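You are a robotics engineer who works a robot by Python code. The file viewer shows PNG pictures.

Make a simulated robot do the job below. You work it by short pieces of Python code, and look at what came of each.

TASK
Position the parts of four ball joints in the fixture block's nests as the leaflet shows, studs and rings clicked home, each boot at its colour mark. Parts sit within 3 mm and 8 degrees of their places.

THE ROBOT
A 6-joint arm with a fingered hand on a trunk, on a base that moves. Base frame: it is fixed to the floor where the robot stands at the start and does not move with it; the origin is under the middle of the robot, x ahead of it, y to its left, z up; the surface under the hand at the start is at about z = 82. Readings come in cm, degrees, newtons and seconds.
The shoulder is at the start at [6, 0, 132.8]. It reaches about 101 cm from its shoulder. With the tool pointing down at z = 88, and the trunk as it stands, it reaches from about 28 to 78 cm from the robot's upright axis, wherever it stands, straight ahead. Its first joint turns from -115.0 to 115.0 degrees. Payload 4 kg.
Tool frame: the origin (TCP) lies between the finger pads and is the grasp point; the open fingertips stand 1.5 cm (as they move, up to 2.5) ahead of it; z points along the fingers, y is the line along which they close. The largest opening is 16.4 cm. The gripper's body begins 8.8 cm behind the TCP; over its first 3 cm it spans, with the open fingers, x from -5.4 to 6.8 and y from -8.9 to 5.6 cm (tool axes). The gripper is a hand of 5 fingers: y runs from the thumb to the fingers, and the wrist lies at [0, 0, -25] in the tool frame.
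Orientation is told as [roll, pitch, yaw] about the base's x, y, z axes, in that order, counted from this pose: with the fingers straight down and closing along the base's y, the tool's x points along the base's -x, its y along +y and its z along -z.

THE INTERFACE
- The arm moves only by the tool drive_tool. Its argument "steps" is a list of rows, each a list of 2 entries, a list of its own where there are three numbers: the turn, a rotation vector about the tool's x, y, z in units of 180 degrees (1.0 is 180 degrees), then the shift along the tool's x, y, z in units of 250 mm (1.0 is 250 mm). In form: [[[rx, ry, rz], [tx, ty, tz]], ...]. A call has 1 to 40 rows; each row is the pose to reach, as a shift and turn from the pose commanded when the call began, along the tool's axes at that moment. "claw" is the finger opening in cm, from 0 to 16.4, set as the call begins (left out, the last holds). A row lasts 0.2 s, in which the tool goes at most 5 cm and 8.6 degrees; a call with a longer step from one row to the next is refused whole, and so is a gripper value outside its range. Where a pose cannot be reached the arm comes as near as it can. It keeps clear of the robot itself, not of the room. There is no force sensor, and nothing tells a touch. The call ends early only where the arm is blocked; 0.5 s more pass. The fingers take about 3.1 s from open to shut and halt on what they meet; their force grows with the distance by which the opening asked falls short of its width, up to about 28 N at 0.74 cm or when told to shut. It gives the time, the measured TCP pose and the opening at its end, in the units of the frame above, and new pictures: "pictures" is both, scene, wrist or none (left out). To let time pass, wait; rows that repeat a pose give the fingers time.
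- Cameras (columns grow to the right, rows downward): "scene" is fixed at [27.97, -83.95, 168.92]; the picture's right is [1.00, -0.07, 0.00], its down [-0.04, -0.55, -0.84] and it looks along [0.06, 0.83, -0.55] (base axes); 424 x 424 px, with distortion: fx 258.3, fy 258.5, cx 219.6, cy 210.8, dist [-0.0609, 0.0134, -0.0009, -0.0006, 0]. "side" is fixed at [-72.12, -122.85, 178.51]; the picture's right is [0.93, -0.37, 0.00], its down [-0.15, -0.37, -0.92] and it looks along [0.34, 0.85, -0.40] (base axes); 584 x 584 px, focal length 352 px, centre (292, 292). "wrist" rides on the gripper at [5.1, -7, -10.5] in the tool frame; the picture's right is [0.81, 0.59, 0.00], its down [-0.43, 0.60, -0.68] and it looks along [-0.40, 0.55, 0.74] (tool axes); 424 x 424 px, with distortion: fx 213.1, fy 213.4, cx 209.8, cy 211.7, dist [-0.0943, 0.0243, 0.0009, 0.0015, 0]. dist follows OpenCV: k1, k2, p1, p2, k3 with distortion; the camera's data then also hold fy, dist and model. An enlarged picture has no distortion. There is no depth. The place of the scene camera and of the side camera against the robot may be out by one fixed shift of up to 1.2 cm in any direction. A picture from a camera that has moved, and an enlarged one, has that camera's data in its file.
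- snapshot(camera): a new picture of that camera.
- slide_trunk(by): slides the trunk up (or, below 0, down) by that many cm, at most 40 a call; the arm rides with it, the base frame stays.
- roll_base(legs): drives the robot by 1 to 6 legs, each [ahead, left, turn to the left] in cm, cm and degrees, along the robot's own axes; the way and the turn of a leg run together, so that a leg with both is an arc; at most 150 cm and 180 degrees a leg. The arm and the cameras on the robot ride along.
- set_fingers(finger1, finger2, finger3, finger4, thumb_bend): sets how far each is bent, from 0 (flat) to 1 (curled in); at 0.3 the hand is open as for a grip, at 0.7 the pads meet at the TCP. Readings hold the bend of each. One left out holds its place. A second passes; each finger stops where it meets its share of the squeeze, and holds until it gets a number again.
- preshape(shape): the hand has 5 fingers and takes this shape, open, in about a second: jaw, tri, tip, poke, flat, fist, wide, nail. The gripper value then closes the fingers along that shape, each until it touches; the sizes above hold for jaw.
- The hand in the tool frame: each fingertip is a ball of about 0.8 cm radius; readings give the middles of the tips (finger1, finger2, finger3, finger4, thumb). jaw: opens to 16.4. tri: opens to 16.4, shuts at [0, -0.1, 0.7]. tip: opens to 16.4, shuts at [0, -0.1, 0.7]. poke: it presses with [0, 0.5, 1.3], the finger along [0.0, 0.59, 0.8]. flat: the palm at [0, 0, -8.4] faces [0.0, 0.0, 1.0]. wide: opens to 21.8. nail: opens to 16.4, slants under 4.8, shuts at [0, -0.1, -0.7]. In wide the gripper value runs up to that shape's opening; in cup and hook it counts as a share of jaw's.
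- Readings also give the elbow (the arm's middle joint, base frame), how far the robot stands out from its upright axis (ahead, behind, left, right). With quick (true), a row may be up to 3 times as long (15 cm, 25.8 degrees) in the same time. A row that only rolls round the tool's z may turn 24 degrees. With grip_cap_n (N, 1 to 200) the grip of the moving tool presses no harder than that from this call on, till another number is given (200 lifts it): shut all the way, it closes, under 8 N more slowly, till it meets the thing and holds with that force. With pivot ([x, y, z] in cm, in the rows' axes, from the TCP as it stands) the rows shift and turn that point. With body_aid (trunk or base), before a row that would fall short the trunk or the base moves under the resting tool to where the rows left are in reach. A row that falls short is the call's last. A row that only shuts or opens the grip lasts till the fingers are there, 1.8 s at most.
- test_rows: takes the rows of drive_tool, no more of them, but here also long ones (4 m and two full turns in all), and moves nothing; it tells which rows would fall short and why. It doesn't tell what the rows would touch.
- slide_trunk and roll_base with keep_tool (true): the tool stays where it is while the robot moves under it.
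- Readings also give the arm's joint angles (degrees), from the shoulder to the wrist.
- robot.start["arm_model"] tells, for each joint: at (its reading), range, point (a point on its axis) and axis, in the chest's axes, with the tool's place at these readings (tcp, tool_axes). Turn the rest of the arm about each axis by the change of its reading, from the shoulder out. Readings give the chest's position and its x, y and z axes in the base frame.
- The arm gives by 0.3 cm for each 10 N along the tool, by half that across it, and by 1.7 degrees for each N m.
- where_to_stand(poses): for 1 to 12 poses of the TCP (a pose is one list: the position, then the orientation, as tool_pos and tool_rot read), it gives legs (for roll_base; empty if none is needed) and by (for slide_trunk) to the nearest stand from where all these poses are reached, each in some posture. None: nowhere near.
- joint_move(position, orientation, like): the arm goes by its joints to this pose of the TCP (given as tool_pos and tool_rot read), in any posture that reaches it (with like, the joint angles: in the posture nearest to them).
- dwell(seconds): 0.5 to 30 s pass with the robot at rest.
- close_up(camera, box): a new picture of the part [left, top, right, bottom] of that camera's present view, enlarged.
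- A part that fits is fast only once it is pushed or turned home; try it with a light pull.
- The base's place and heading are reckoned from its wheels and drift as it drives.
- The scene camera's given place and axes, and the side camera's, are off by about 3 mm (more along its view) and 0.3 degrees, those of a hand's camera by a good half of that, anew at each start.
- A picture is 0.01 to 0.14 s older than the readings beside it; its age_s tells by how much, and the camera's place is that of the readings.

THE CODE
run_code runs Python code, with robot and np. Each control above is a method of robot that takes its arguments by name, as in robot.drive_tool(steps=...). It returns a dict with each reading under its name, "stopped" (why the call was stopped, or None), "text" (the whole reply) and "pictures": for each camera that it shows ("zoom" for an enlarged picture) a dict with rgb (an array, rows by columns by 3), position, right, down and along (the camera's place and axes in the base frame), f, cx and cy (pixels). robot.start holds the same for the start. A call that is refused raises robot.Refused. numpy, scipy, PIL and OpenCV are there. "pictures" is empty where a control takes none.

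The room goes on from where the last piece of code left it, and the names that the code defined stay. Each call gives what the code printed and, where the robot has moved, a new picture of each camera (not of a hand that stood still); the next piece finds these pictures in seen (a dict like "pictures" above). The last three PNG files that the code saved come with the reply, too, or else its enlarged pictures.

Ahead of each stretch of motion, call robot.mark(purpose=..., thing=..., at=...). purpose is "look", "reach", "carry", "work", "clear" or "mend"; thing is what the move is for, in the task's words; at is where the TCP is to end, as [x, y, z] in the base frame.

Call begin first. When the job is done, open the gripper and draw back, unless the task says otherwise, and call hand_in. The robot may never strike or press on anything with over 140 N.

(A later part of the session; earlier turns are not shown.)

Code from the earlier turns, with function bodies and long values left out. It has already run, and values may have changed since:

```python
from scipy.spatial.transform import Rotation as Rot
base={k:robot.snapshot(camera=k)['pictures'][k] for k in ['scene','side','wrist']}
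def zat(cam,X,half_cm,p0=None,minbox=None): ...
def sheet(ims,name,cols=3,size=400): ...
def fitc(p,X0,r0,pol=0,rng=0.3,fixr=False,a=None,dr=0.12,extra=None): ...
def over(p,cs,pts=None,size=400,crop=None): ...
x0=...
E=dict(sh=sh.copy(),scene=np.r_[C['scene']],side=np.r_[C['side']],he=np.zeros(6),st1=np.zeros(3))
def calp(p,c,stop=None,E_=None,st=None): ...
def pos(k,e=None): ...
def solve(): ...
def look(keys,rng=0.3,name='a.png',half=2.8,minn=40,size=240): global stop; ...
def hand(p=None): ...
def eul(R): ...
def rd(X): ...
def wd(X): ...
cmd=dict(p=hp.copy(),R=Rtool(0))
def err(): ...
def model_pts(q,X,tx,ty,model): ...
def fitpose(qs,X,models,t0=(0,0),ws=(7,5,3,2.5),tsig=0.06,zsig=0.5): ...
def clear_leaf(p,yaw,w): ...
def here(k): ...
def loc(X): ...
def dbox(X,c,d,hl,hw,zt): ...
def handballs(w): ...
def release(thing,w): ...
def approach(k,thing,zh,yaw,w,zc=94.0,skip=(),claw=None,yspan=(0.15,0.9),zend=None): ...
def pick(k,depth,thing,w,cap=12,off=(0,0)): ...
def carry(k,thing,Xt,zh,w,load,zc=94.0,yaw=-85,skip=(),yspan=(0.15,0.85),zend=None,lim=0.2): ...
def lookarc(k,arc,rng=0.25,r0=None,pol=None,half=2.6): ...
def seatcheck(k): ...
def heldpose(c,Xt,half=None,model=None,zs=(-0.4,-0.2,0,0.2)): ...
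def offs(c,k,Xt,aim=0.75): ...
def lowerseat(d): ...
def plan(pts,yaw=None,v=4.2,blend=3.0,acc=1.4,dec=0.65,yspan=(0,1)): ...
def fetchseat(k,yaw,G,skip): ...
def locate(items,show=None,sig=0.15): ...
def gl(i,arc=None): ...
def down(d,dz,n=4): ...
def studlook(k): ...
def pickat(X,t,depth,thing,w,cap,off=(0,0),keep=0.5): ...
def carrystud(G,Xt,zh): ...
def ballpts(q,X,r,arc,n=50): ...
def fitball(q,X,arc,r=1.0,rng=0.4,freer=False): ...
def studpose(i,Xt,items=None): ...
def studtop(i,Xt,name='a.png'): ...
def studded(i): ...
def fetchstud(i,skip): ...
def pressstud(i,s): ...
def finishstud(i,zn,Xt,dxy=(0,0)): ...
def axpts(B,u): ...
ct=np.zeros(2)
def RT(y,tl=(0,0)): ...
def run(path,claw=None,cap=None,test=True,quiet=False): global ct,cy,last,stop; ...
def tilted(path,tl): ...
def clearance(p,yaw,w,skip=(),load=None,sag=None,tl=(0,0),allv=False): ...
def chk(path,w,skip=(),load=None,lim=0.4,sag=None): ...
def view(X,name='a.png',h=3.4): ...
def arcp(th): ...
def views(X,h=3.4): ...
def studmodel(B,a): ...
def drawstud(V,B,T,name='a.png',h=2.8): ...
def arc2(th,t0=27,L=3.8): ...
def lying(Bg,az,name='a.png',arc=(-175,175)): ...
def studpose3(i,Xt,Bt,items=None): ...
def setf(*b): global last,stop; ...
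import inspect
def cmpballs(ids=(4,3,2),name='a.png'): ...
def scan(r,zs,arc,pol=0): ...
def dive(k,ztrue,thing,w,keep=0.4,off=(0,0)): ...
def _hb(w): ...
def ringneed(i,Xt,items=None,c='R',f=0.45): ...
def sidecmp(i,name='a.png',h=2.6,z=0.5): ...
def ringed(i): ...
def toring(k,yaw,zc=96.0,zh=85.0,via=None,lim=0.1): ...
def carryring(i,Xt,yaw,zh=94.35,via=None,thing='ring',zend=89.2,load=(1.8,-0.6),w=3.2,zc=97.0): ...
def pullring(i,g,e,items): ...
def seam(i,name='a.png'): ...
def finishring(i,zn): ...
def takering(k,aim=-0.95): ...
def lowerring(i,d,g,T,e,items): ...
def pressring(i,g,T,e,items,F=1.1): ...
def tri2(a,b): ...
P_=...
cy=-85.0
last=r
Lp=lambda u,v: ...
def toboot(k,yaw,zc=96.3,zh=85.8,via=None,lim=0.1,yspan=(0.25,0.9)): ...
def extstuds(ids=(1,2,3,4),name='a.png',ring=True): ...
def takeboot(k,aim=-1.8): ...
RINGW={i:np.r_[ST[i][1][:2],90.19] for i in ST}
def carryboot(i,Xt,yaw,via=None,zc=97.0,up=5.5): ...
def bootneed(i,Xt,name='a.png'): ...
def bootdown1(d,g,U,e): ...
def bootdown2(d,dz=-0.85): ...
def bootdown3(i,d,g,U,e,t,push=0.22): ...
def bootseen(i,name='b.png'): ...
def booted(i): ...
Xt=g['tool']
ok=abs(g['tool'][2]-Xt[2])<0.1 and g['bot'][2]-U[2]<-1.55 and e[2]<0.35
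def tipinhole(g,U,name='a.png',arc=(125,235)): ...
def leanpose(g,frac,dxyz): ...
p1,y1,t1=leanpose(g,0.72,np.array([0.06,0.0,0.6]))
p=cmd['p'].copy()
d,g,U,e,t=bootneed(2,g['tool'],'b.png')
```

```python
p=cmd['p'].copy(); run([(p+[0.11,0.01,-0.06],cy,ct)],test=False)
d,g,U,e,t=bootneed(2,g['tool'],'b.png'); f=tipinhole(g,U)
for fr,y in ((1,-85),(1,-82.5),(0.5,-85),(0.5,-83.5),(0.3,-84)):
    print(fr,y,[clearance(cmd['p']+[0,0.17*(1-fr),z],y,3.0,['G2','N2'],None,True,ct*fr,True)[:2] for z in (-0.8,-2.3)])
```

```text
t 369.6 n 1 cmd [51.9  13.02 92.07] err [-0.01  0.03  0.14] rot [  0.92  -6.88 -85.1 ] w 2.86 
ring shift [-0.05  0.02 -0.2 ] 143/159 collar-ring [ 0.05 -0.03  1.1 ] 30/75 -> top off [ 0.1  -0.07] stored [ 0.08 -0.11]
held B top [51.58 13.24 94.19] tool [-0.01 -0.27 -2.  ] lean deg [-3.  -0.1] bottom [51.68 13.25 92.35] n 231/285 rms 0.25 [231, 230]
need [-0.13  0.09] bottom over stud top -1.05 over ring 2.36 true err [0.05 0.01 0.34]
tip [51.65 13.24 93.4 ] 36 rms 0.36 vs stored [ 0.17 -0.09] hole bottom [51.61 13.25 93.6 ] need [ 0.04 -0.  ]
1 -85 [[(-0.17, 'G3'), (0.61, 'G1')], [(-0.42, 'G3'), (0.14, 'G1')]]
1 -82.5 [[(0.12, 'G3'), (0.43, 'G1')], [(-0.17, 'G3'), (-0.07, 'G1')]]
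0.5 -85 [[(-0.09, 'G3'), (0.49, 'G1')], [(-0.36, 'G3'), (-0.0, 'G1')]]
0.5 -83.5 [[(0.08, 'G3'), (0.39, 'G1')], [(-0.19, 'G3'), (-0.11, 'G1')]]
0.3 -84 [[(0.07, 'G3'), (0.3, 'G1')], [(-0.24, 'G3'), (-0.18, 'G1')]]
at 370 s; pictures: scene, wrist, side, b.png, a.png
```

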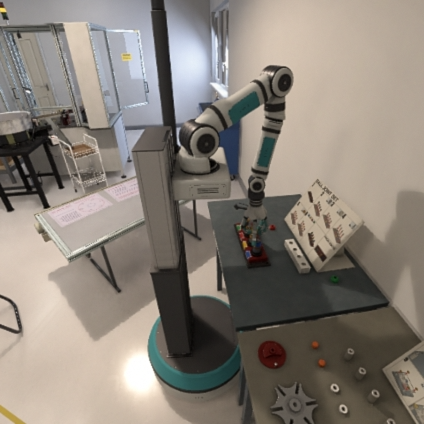

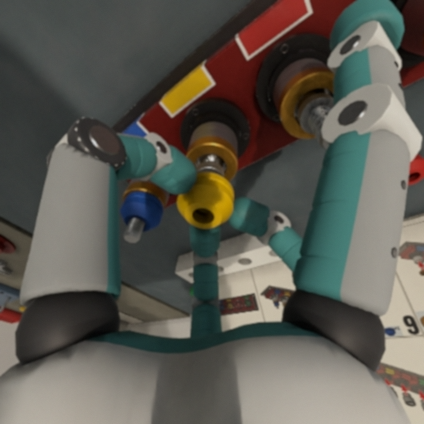

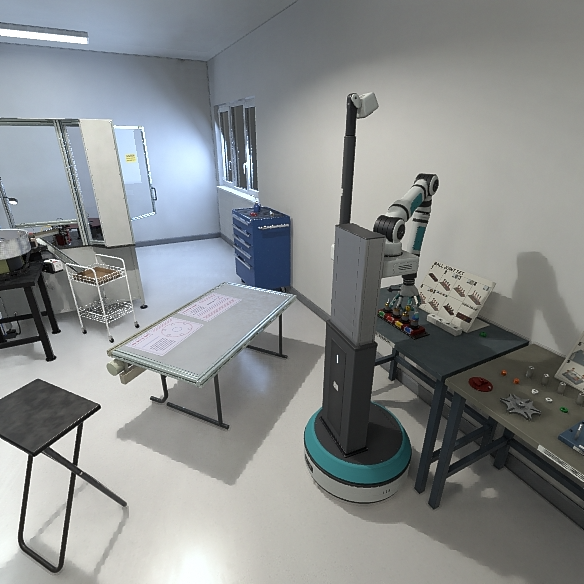

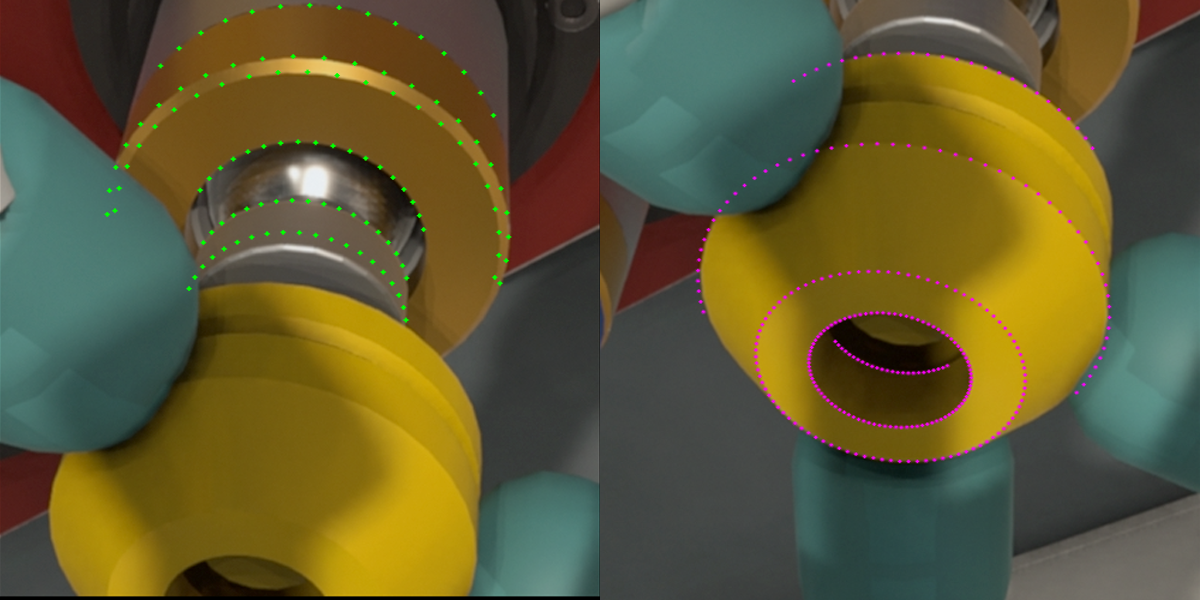

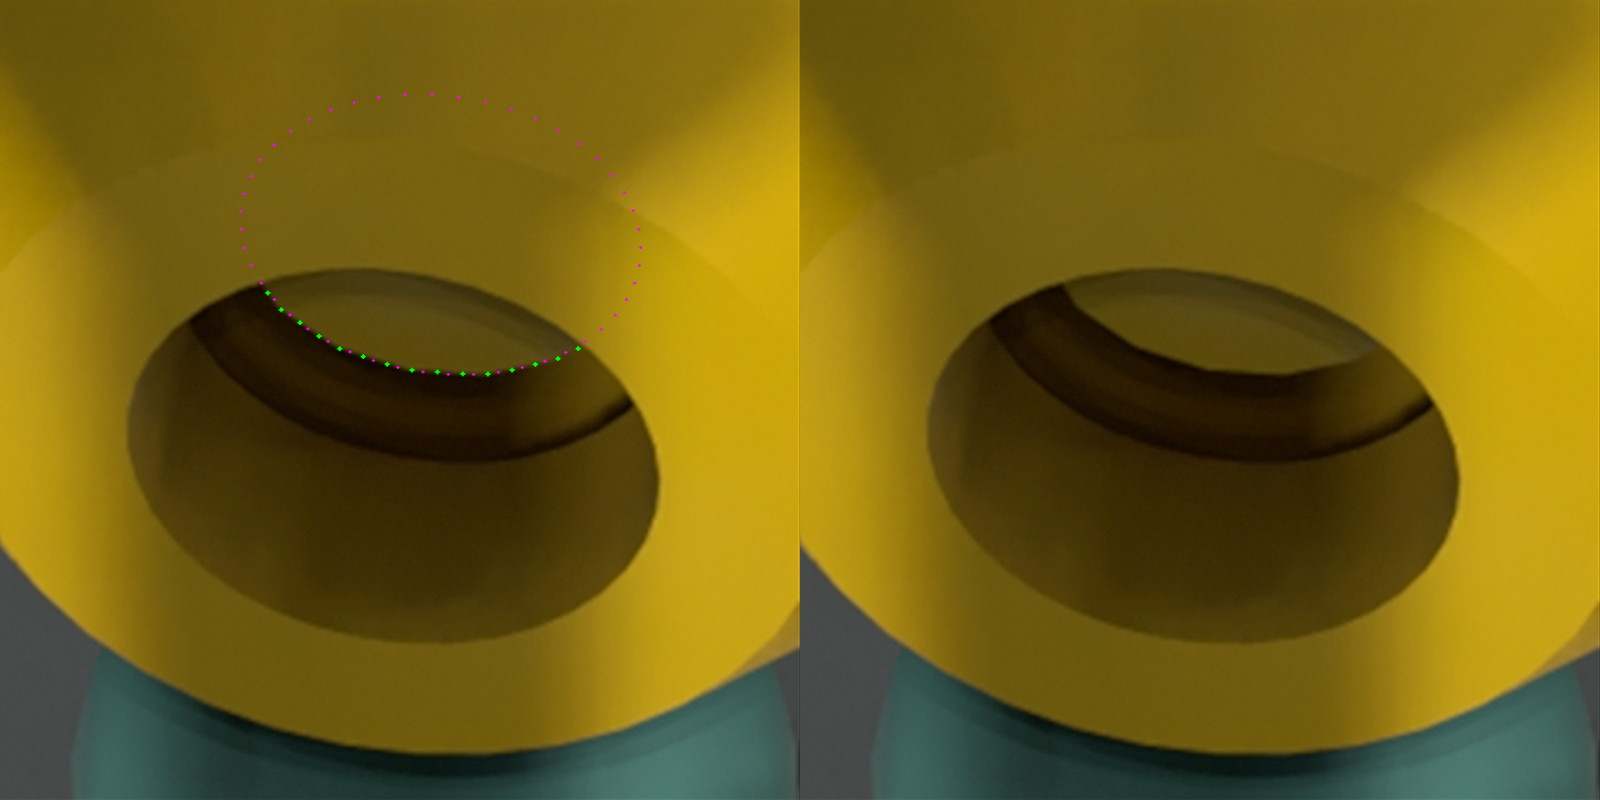

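```python
p=cmd['p'].copy(); Xt=g['tool']; robot.mark(purpose='carry',thing='boot',at=[p[0]-0.2,p[1],90.0])
run([(p+[0.05,0.0,z],cy,ct) for z in (-0.1,-0.28,-0.48,-0.62)]); print(last['fingertips'])
d,g,U,e,t=bootneed(2,Xt,'b.png'); f=tipinhole(g,U)
```

```text
t 370.8 n 4 cmd [51.95 13.02 91.45] err [0.08 0.   0.17] rot [  0.9   -6.99 -85.19] w 2.85 
[[9.26, -2.96, 0.3], [1.27, 1.65, -0.75], [-1.26, 1.72, -0.68], [-9.29, -3.03, 0.28], [0.09, -2.3, -0.68]]
ring shift [ 0.12 -0.05 -0.01] 133/159 collar-ring [ 0.07 -0.03  1.1 ] 27/75 -> top off [ 0.15 -0.06] stored [ 0.08 -0.11]
held B top [51.75 13.24 93.61] tool [-0.   -0.23 -2.01] lean deg [-2.8  -0.79] bottom [51.84 13.27 91.77] n 187/285 rms 0.42 [187, 186]
need [-0.13  0.02] bottom over stud top -1.83 over ring 1.58 true err [-0.04  0.06  0.18]
tip [51.88 13.16 93.59] 32 rms 0.38 vs stored [ 0.23 -0.1 ] hole bottom [51.78 13.25 93.01] need [ 0.1  -0.09]
at 371 s; pictures: scene, wrist, side, b.png, a.png
```

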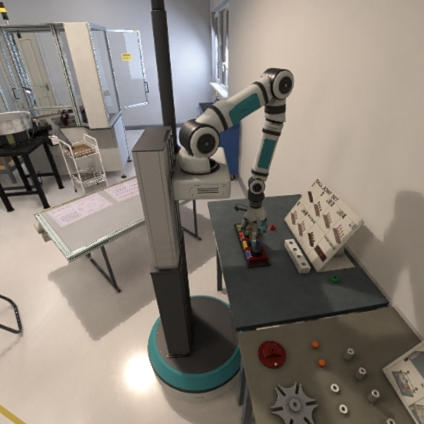

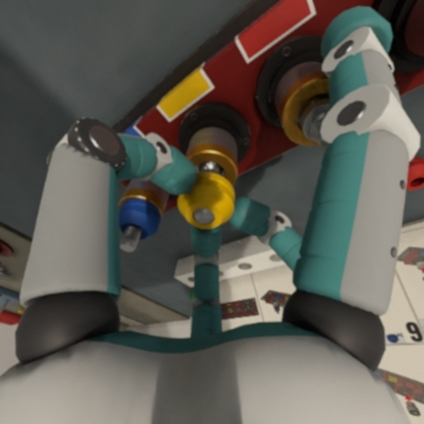

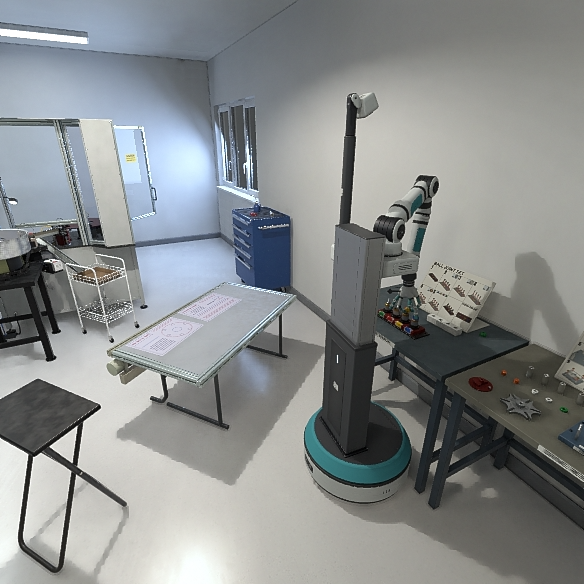

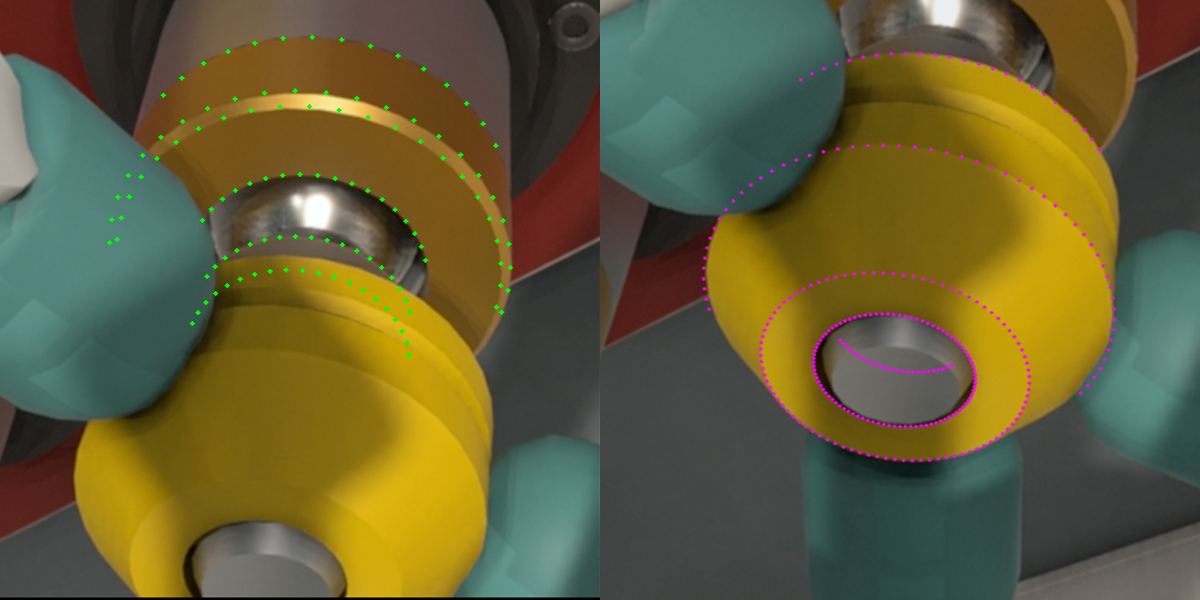

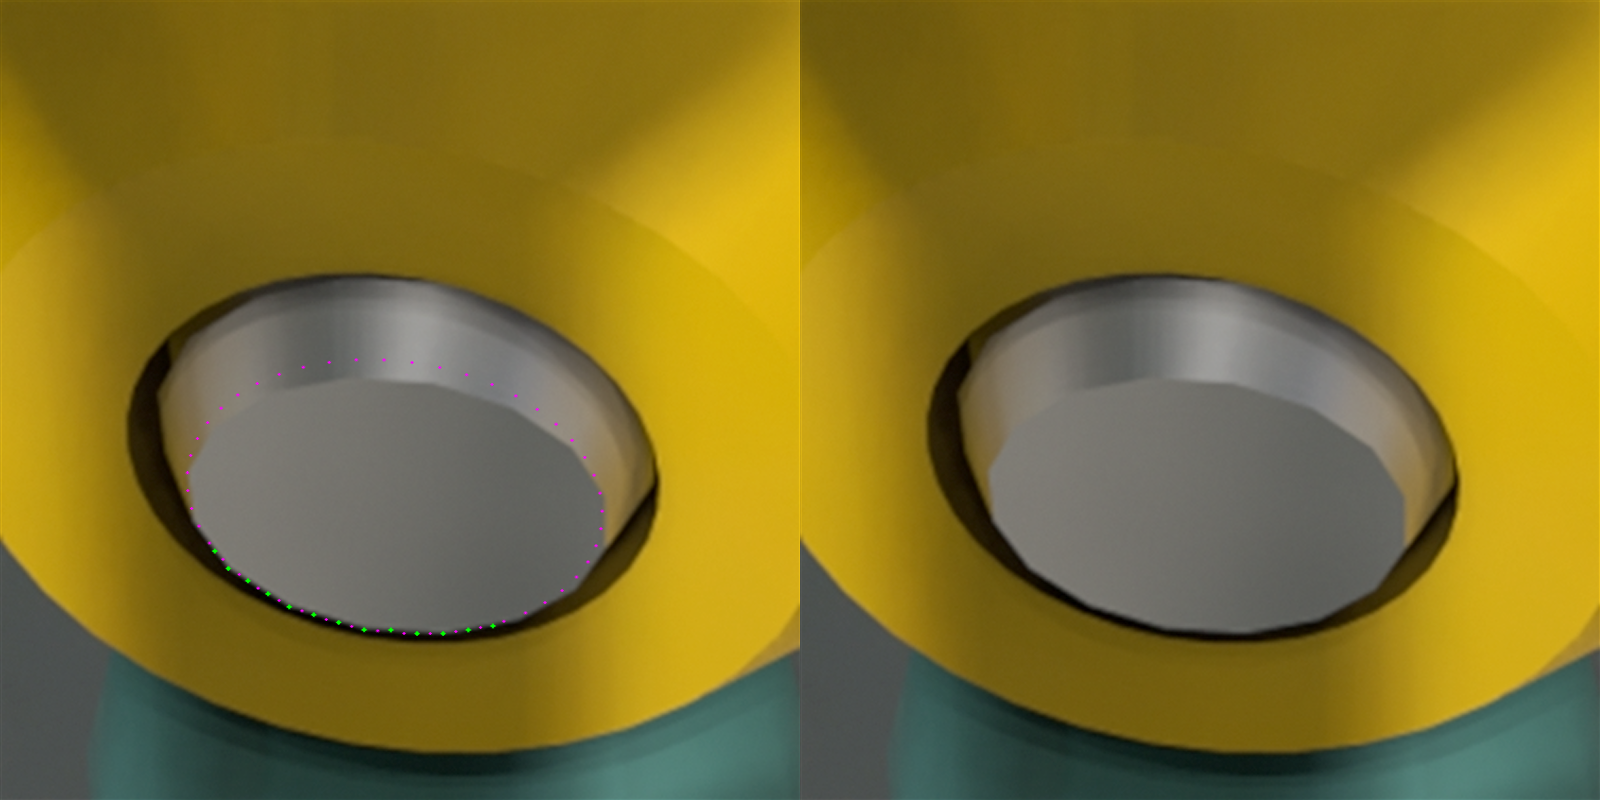

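```python
Q=rd(RINGW[2])+t; M=g['X']-g['ax']*0.6; dd=Q[:2]-M[:2]; gap=g['bot'][2]-Q[2]; print(dd,gap)
p=cmd['p'].copy(); y1=-83.8; t1=ct*0.85
hp,hR=hand(); Ht=hR.T@(M-hp); sh_=cmd['R']@Ht-RT(y1,t1)@Ht; print(sh_)
D=gap+0.2
path=[(p+np.r_[dd*a,-D*z]+sh_*a,cy+(y1-cy)*a,ct+(t1-ct)*a) for a,z in ((0.55,0.03),(1.1,0.14),(1.1,0.38),(1.0,0.65),(1,0.87),(1,1))]
print([clearance(q,y,3.0,['G2','N2'],None,True,tl_,True)[:2] for q,y,tl_ in path[2:]])
run(path); print(last['fingertips'])
g=heldpose('B',g['tool'],zs=(0,0.1)); print(g['bot']-rd(RINGW[2]),err()); bootseen(2)
```

```text
[-0.21  0.12] 1.5805922756752153
[-0.    0.03 -0.  ]
[[(0.05, 'G3'), (0.32, 'G1')], [(-0.05, 'G3'), (0.12, 'G1')], [(-0.05, 'G3'), (0.07, 'G1')], [(-0.13, 'G3'), (0.07, 'G1')]]
t 372.5 n 6 cmd [51.74 13.17 89.66] err [ 0.13 -0.08  0.38] rot [  0.9   -5.72 -83.8 ] w 2.99 
[[9.36, -3.09, 0.17], [1.27, 1.65, -0.75], [-1.33, 1.72, -0.73], [-9.37, -3.03, 0.23], [-0.1, -2.28, -0.76]]
held B top [51.69 13.28 92.15] tool [ 0.   -0.12 -2.12] lean deg [ 0.18 -0.33] bottom [51.68 13.29 90.3 ] n 172/285 rms 0.50 [164, 172]
[ 0.23 -0.13  0.11] [ 0.13 -0.08  0.38]
at 372 s; pictures: scene, wrist, side, b.png
```

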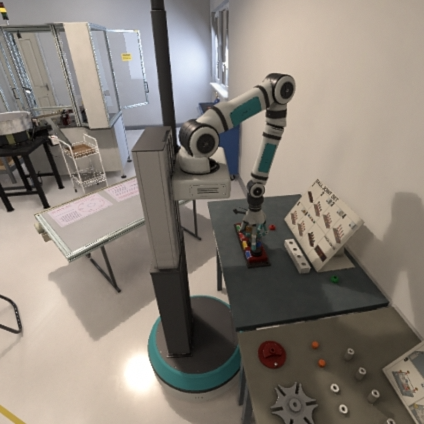

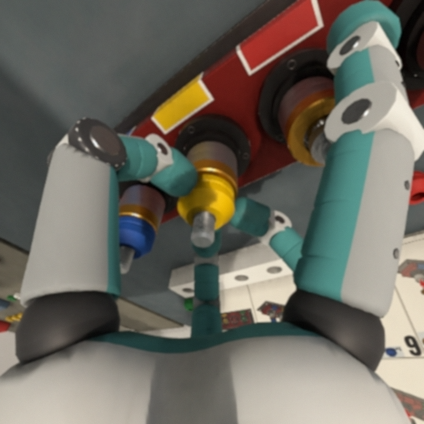

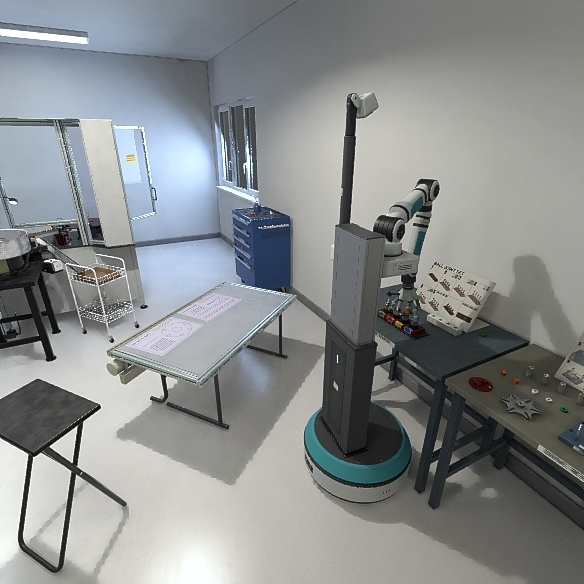

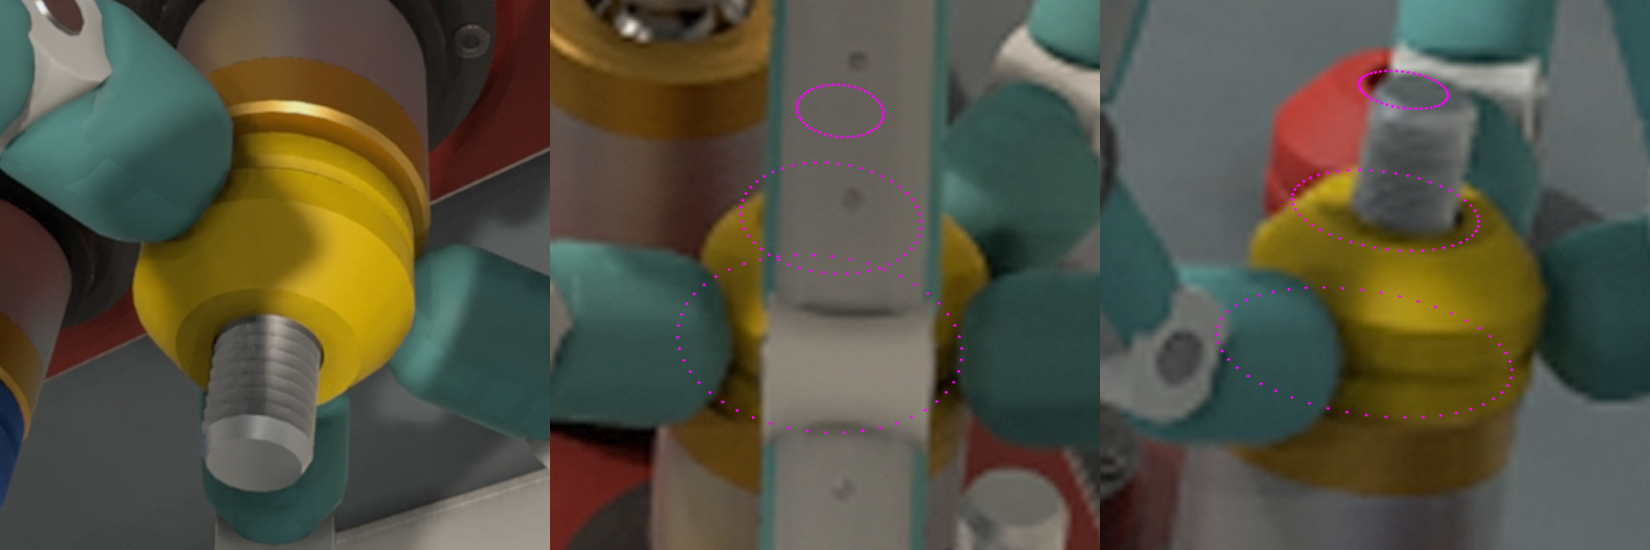

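```python
MRO=[('c',1.8,-0.1,(-75,20),0),('c',1.72,0,(-75,20),0),('c',1.8,-0.95,(-60,20),0)]
MBO=[('c',1.65,0,(-65,15),0),('c',1.65,0.65,(-65,15),0),('c',1.65,1.15,(-100,15),0),('c',1.04,1.85,(-130,130),0)]
def bootoff(i,name='a.png',guess=(0,0)):
    p0=robot.snapshot(camera='wrist')['pictures']['wrist']; q0=calp(p0,'wrist',None,st=0); Q=rd(RINGW[i])
    q=calp(zat('wrist',Q+[0,0,1.2],2.9,q0),'wrist',None,st=0); a=np.arctan2(*(q['position']-Q)[1::-1])+np.radians(np.linspace(-75,20,40))
    f=fitc(q,Q-[0,0,0.1],1.8,0,rng=0.3,fixr=True,a=a,extra=[(-0.08,0.1,0),(0,-0.85,0)])
    gr=fitpose([q],f['X']+[0,0,0.1],[MRO],ws=(4,3,2.5),tsig=0.003,zsig=0.04); t=gr['X']-Q
    a2=np.arctan2(*(q['position']-Q)[1::-1])+np.radians(np.linspace(-90,15,40))
    f=fitc(q,gr['X']+[guess[0],guess[1],1.15],1.65,0,rng=0.25,fixr=True,a=a2,extra=[(-0.61,0.7,0),(0,-1.15,0)])
    gb=fitpose([q],f['X']-[0,0,1.15],[MBO],ws=(4,3,2.5),tsig=0.003,zsig=0.003)
    ft=fitc(q,gb['X']+[0,0,3.41],0.495,0,rng=0.3,fixr=True)
    N=rd(np.r_[E['pN%d'%i],90.19])+t
    print('ring shift',t,'%d/%d'%(gr['n'],gr['N']),'boot-ring',gb['X']-gr['X'],'%d/%d'%(gb['n'],gb['N']),'top-ring',ft['X']-gr['X'],ft['n'],'ring-nest (stored)',RINGW[i][:2]-E['pN%d'%i],'true err',err()-t)
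    pts=np.r_[model_pts(q,gr['X'],0,0,MRO)[0][::2],model_pts(q,gb['X'],0,0,MBO)[0][::2]]
    sheet([over(q,[(ft['X'],0.495)],pts,800,(Q+[0,0,1.2],2.9))],name,1,800); return gb['X']-gr['X'],ft['X']-gr['X'],t
ob,ot,t=bootoff(2,guess=(0.15,-0.1))
```

```text
ring shift [ 0.09 -0.05  0.02] 66/66 boot-ring [ 0.1  -0.08  0.14] 100/133 top-ring [ 0.02 -0.02  3.55] 45 ring-nest (stored) [ 0.02 -0.03] true err [ 0.03 -0.04  0.36]
at 372 s; pictures: a.png
```

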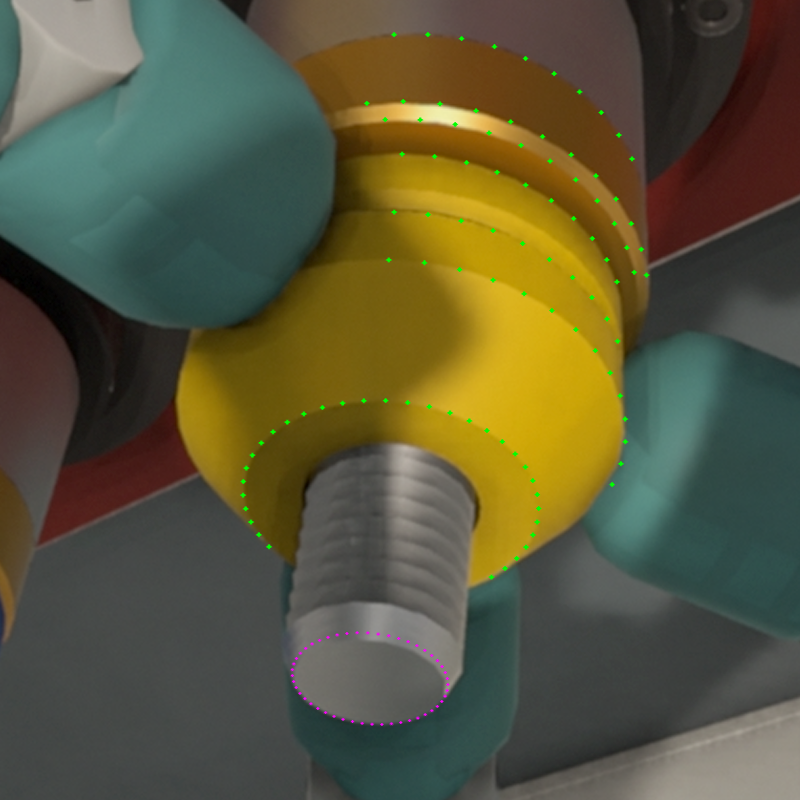

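```python
p=cmd['p'].copy(); robot.mark(purpose='carry',thing='boot',at=(p+[-0.17,0.13,0.2]).tolist())
run([(p+np.array(v),cy,ct) for v in ((-0.03,0.02,0.35),(-0.17,0.13,0.42),(-0.17,0.13,0.2))]); print(last['fingertips'])
exec(inspect.getsource(fitpose).replace("def fitpose(","def fitposez(").replace("(y[2]-x0[2])/zsig*0.5","(y[2]-x0[2])/zsig*0.5").replace("x=np.r_[X,t0]; x0=x.copy()","x=np.r_[X,t0]; x0=x.copy()").replace("def res(y):\n","def res(y):\n            y=np.r_[y[:2],x0[2],0,0]\n").replace("x=o.x","x=np.r_[o.x[:2],x0[2],0,0]"))
exec(inspect.getsource(bootoff).replace("gb=fitpose(","gb=fitposez("))
ob,ot,t=bootoff(2,guess=(0.05,-0.03)); bootseen(2)
```

```text
t 373.6 n 3 cmd [51.57 13.3  89.86] err [0.09 0.   0.15] rot [  0.98  -5.81 -83.81] w 2.91 
[[9.49, -3.07, 0.19], [1.25, 1.68, -0.77], [-1.3, 1.71, -0.62], [-9.37, -3.04, 0.19], [0.03, -2.18, -0.85]]
ring shift [-0.01  0.08 -0.01] 66/66 boot-ring [ 0.11 -0.08  0.  ] 84/133 top-ring [ 0.1  -0.08  3.41] 62 ring-nest (stored) [ 0.02 -0.03] true err [ 0.1  -0.08  0.16]
at 374 s; pictures: scene, wrist, side, a.png, b.png
```

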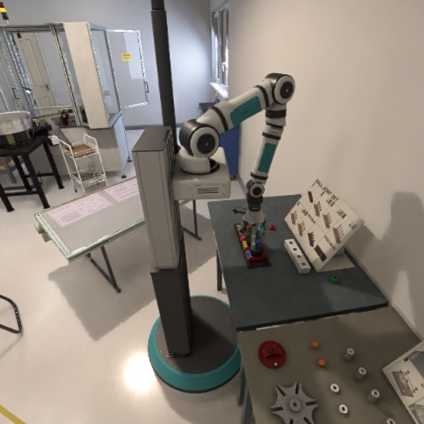

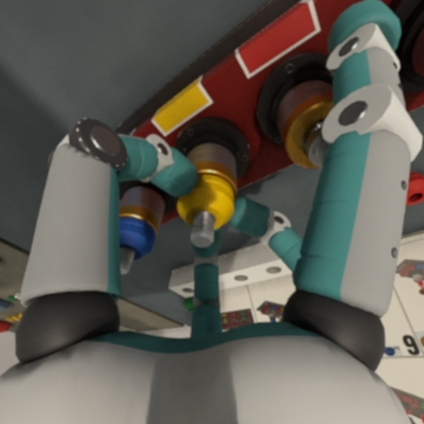

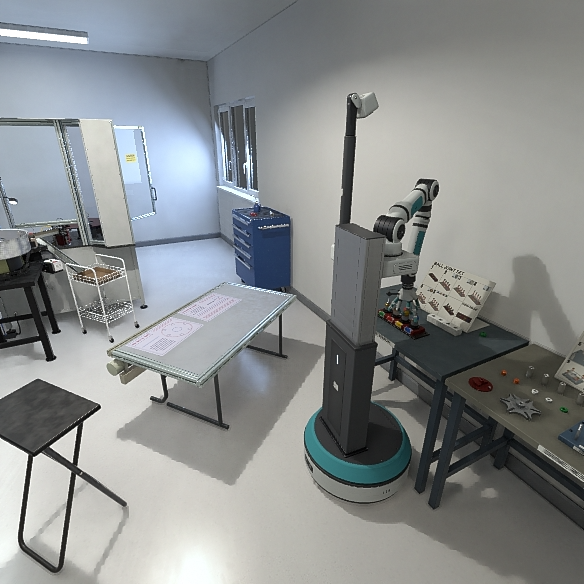

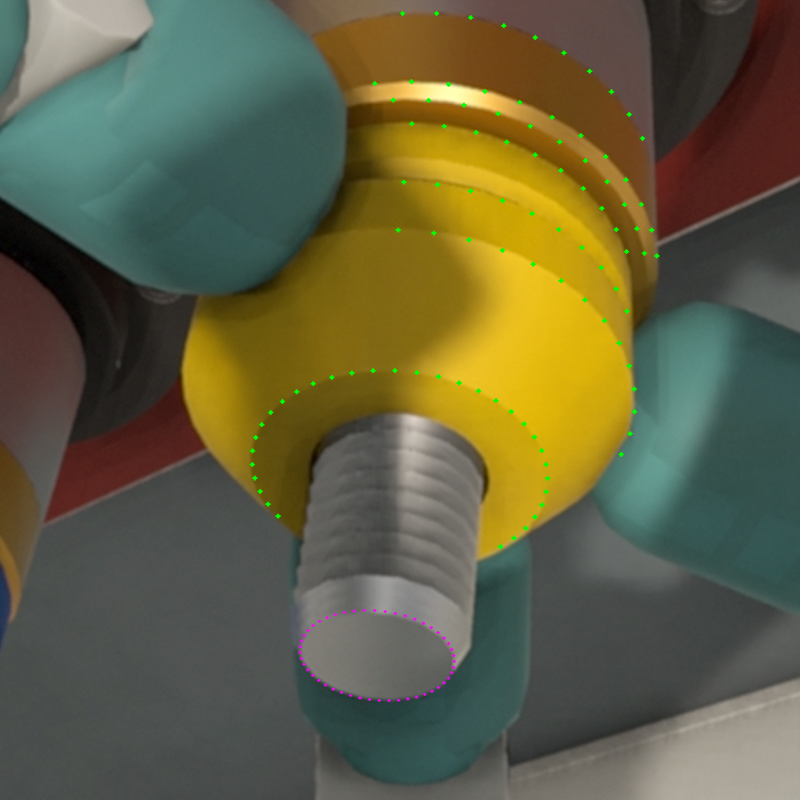

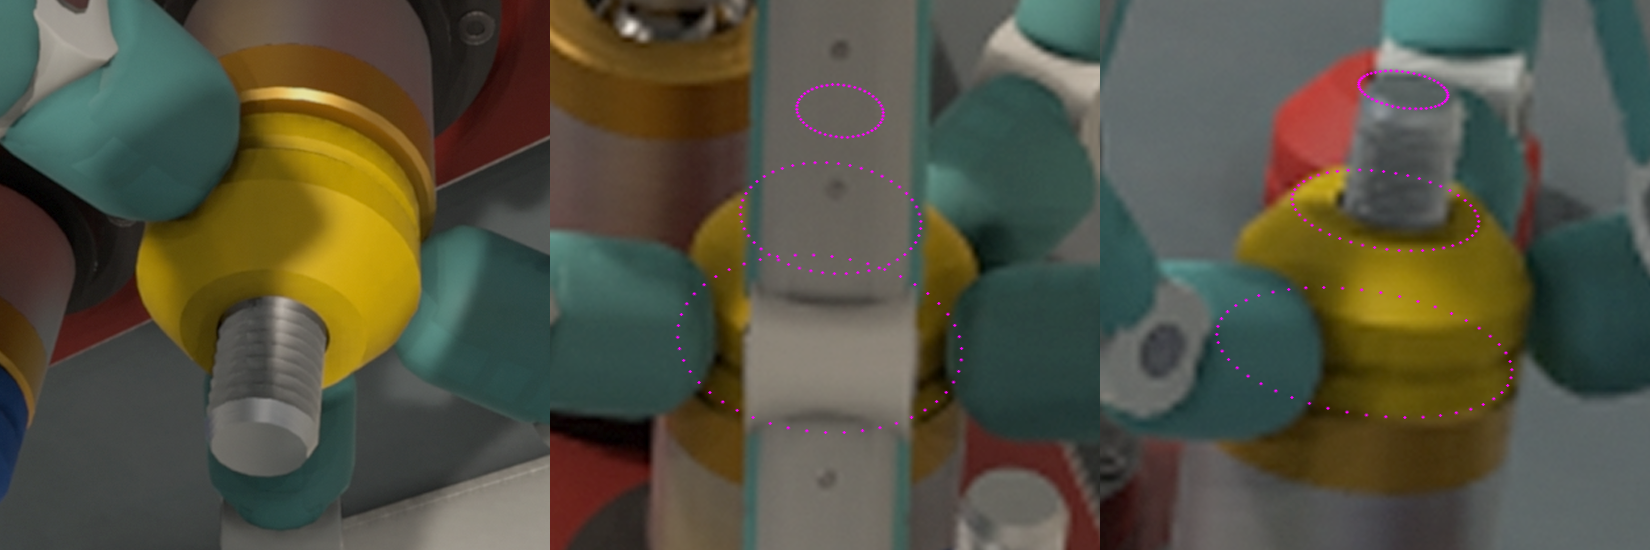

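```python
release('boot',4.6); booted(2); ob,ot,t=bootoff(2,guess=(0.08,-0.05),name='b.png')
X=rd(pos('Br')); X[:2]+=[0.03,0.0]; p=cmd['p'].copy(); zh=85.8
path=plan([[p[0],p[1],97.2],[60.5,23.5,96.0],[X[0],X[1],zh+3],[X[0],X[1],zh]],-85,yspan=(0.25,0.9),blend=3)
n=len(path); t0_=ct.copy(); path=[(q,y,t0_*float(np.clip(1-(j-1)/5,0,1))) for j,(q,y) in enumerate(path)]
cl=[clearance(q,y,4.7,(),None,None,tl_) for q,y,tl_ in path]; print(cl); chk(path,4.7,['G2'],None,0.25); assert min(cl[2:])[0]>0.6
print(clearance(np.r_[X[:2],82.3],-85,4.7,['Br'],None,True,(0,0),True))
robot.mark(purpose='reach',thing='boot',at=[X[0],X[1],82.3]); run(path)
look(['Br'],rng=0.35); solve(); print(pos('Br')); ST=extstuds((3,4),'c.png')
```

```text
t 375.1 n 1 cmd [51.57 13.3  89.86] err [0.1  0.08 0.07] rot [  1.06  -5.78 -83.76] w 4.73 
ring shift [0.04 0.11 0.03] 63/66 boot-ring [ 0.1  -0.08  0.  ] 87/133 top-ring [ 0.1  -0.1   3.41] 54 ring-nest (stored) [ 0.02 -0.03] true err [ 0.05 -0.04  0.03]
[(0.41, 'G2'), (1.35, 'G2'), (2.61, 'G2'), (2.44, 'G4'), (2.83, 'G3'), (3.22, 'G3'), (4.82, 'G3'), (4.62, 'G4'), (5.14, 'G4'), (4.41, 'Br'), (3.07, 'Br'), (2.19, 'Br'), (1.85, 'Br')]
least clearance (1.21, 'G3') at 0 of 13
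[(2.6, 'block'), (2.77, 'plate'), (3.57, 'leaf')]
t 379.3 n 13 cmd [65.39 28.54 85.8 ] err [-0.52 -0.88  3.56] rot [  1.97  -1.99 -85.4 ] w 4.73 
Br d [-0.02 -0.04] r 0.632 n 90 
[64.83 28.47 84.13]
3 top [50.28 20.21 93.6 ] 216/236 ring [50.34 20.29 90.16] 197/254 ring-G [-0.    0.02] top-ring [-0.06 -0.08  3.44]
4 top [49.84 27.31 93.59] 213/236 ring [49.73 27.29 90.16] 164/254 ring-G [ 0.05 -0.03] top-ring [0.11 0.02 3.42]
at 379 s; pictures: scene, wrist, side, b.png, a.png, c.png
```

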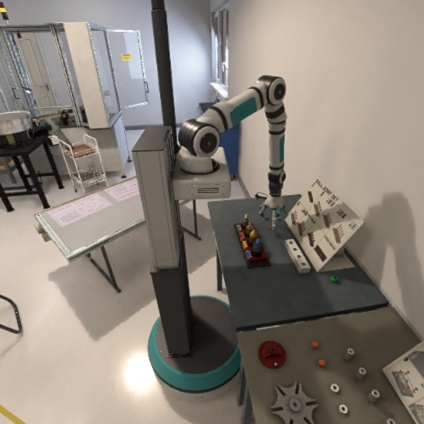

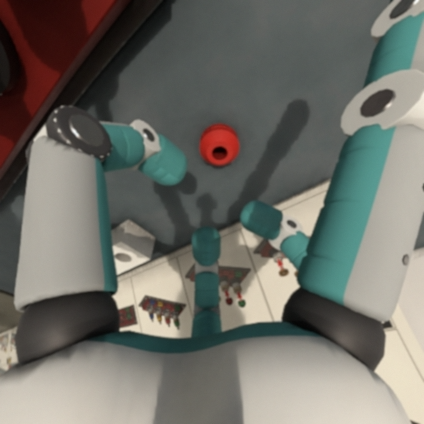

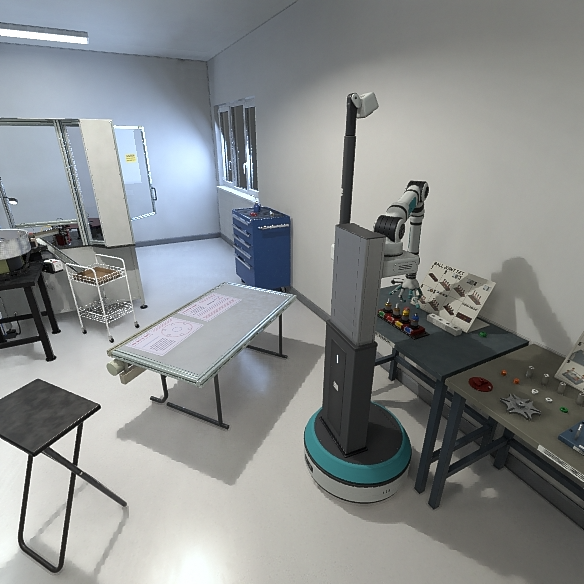

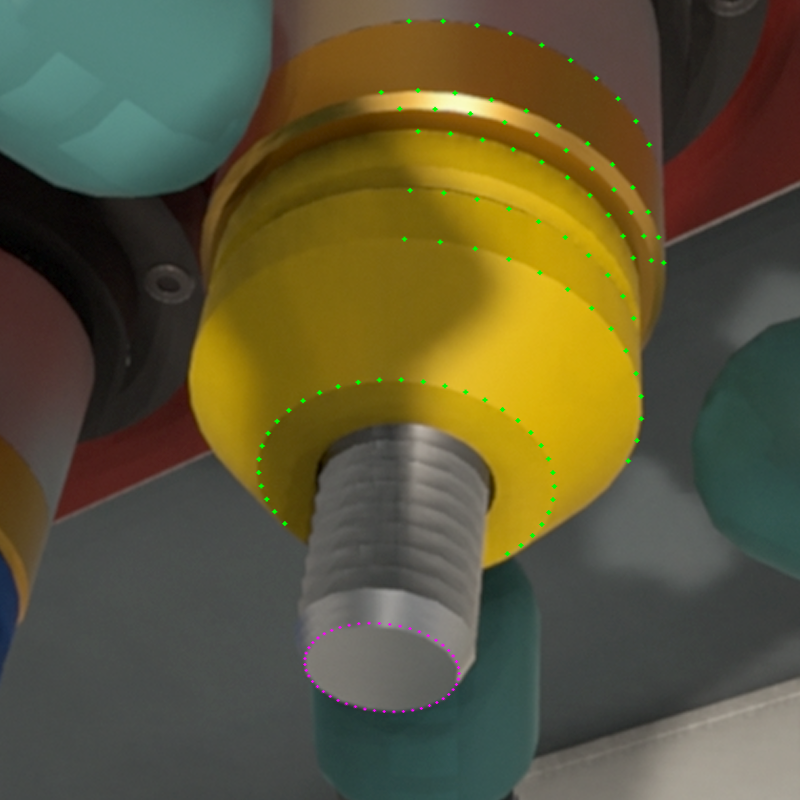

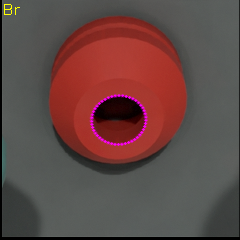

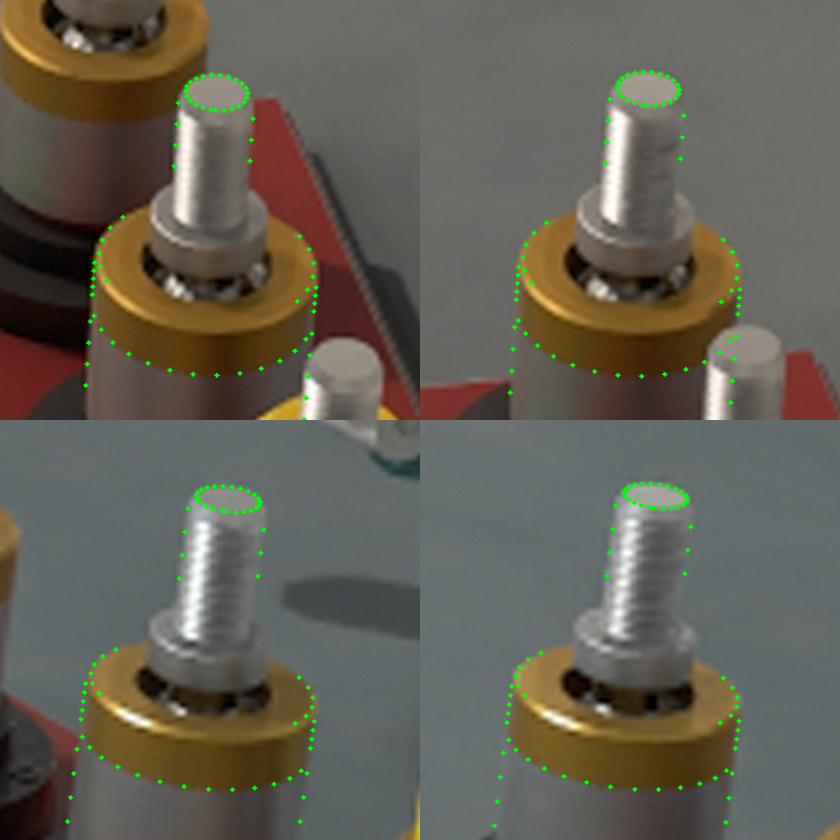

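```python
print(last['text']); hp,hR=hand(); print(hp,eul(hR),cmd['p'],ct)
r=robot.snapshot(camera='scene'); print(r['text'][:900])
X=wd(hp)+[0,0,8]; qa=calp(zat('scene',X,22,calp(base['scene'],'scene')),'scene'); qb=calp(zat('side',X,22,calp(base['side'],'side')),'side'); sheet([qa,qb],'a.png',2,800)
```

```text
t: 379.3
tool_pos: [64.7, 27.7, 89.27]
tool_rot: [1.9, -1.8, -85.3]
width: 4.73
shape: nail
bend: [0.0, 0.63, 0.63, 0.0, 0.52]
fingertips: [[11.27, -3.68, -1.06], [1.77, 2.42, -0.67], [-1.93, 2.5, -0.69], [-11.05, -3.62, -0.82], [-0.07, -3.1, -0.65]]
joint angles: [-32.4, 62.2, 0.0, 108.9, 162.8, -8.2, -135.5]
elbow: [55.06, 23.02, 153.53]
out of reach, approached as far as the arm can: row 10 (row 10: joint 4 at its end (1 is at the shoulder); short by 1.2 cm and 3.0 degrees)
joints allow a turn about the tool's z of: [300.0, -30.0]
trunk travel left (down, up): [-93.6, 5.4]
robot x, y, heading: [21.19, 5.06, -0.2]
stands out: [50.8, 35.2, 34.9, 30.8]
chest position: [21.36, 5.54, 140.74]
chest axes: [[1.0, -0.0023, -0.0014], [0.0023, 1.0, -0.002], [0.0014, 0.002, 1.0]]
[64.87 27.65 89.36] [  1.97  -1.99 -85.4 ] [65.39 28.54 85.8 ] [ 0. -0.]
taken
at 379 s; pictures: a.png
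```

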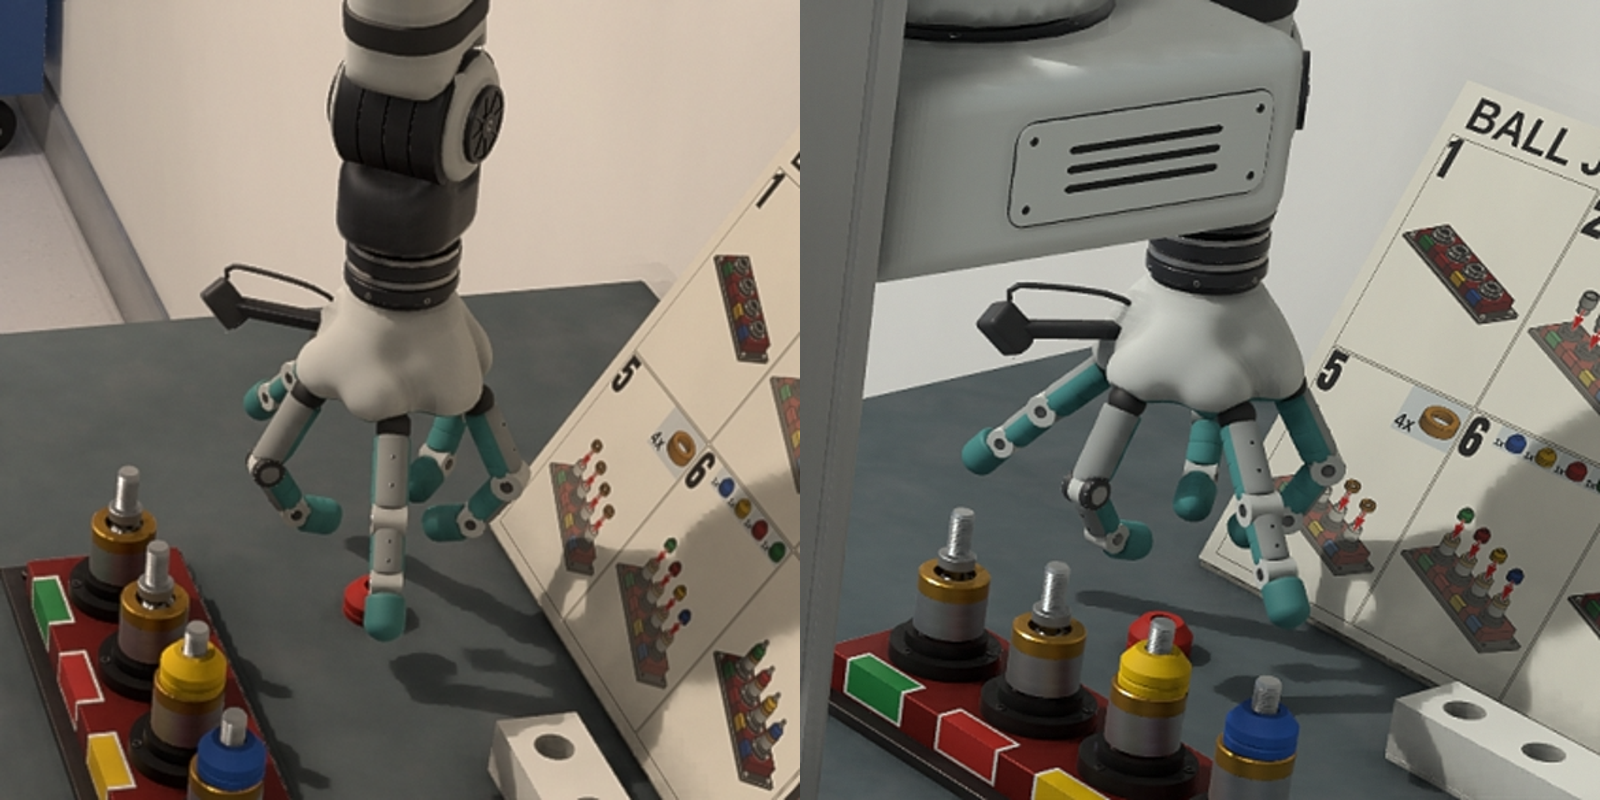

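```python
AM=robot.start['arm_model']; print(AM)
def fk(qd,r=last):
    J=AM['joints'] if 'joints' in AM else AM
    P=np.array(AM['tcp'],float); R=np.array(AM['tool_axes'],float).T
    for j,q in list(zip(J,qd))[::-1]:
        Rr=Rot.from_rotvec(np.radians(q-j['at'])*np.array(j['axis'],float)/np.linalg.norm(j['axis'])).as_matrix(); c=np.array(j['point'],float)
        P=c+Rr@(P-c); R=Rr@R
    C=np.array(r['chest axes']).T; return np.array(r['chest position'])+C@P,C@R
P_,R_=fk(last['joint angles']); print(P_,eul(R_))
```

```text
{'at': [31.33, 18.53, 0.0, 119.53, -0.01, 41.94, -121.33], 'range': [[-112.0, 112.0], [-18.0, 155.0], [0.0, 0.0], [2.0, 147.0], [-164.0, 164.0], [-81.0, 81.0], [-172.0, 172.0]], 'point': [[5.88, 0.0, -9.96], [5.87, 0.0, 0.04], [8.73, -1.75, 10.08], [18.56, -7.75, 32.26], [28.43, -13.76, 25.25], [44.15, -23.31, 4.82], [44.15, -23.31, -2.18]], 'axis': [[0.001, 0.0, -1.0], [0.52, 0.8542, 0.0005], [0.0, 0.0, 0.0], [0.52, 0.8542, 0.0005], [0.5717, -0.3475, -0.7432], [0.5198, 0.8543, 0.0004], [0.001, -0.0001, -1.0]], 'slides': [False, False, False, False, False, False, False], 'tcp': [44.17, -23.31, -20.18], 'tool_axes': [[-1.0, -0.0001, -0.001], [-0.0001, 1.0, -0.0001], [0.001, -0.0001, -1.0]]}
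Traceback (most recent call last):
  File "code198", line 9, in <module>
    P_,R_=fk(last['joint angles']); print(P_,eul(R_))
          ~~^^^^^^^^^^^^^^^^^^^^^^
  File "code198", line 6, in fk
    Rr=Rot.from_rotvec(np.radians(q-j['at'])*np.array(j['axis'],float)/np.linalg.norm(j['axis'])).as_matrix(); c=np.array(j['point'],float)
                                    ~^^^^^^
TypeError: string indices must be integers, not 'str'
at 379 s; pictures: none, as the robot has not moved
```

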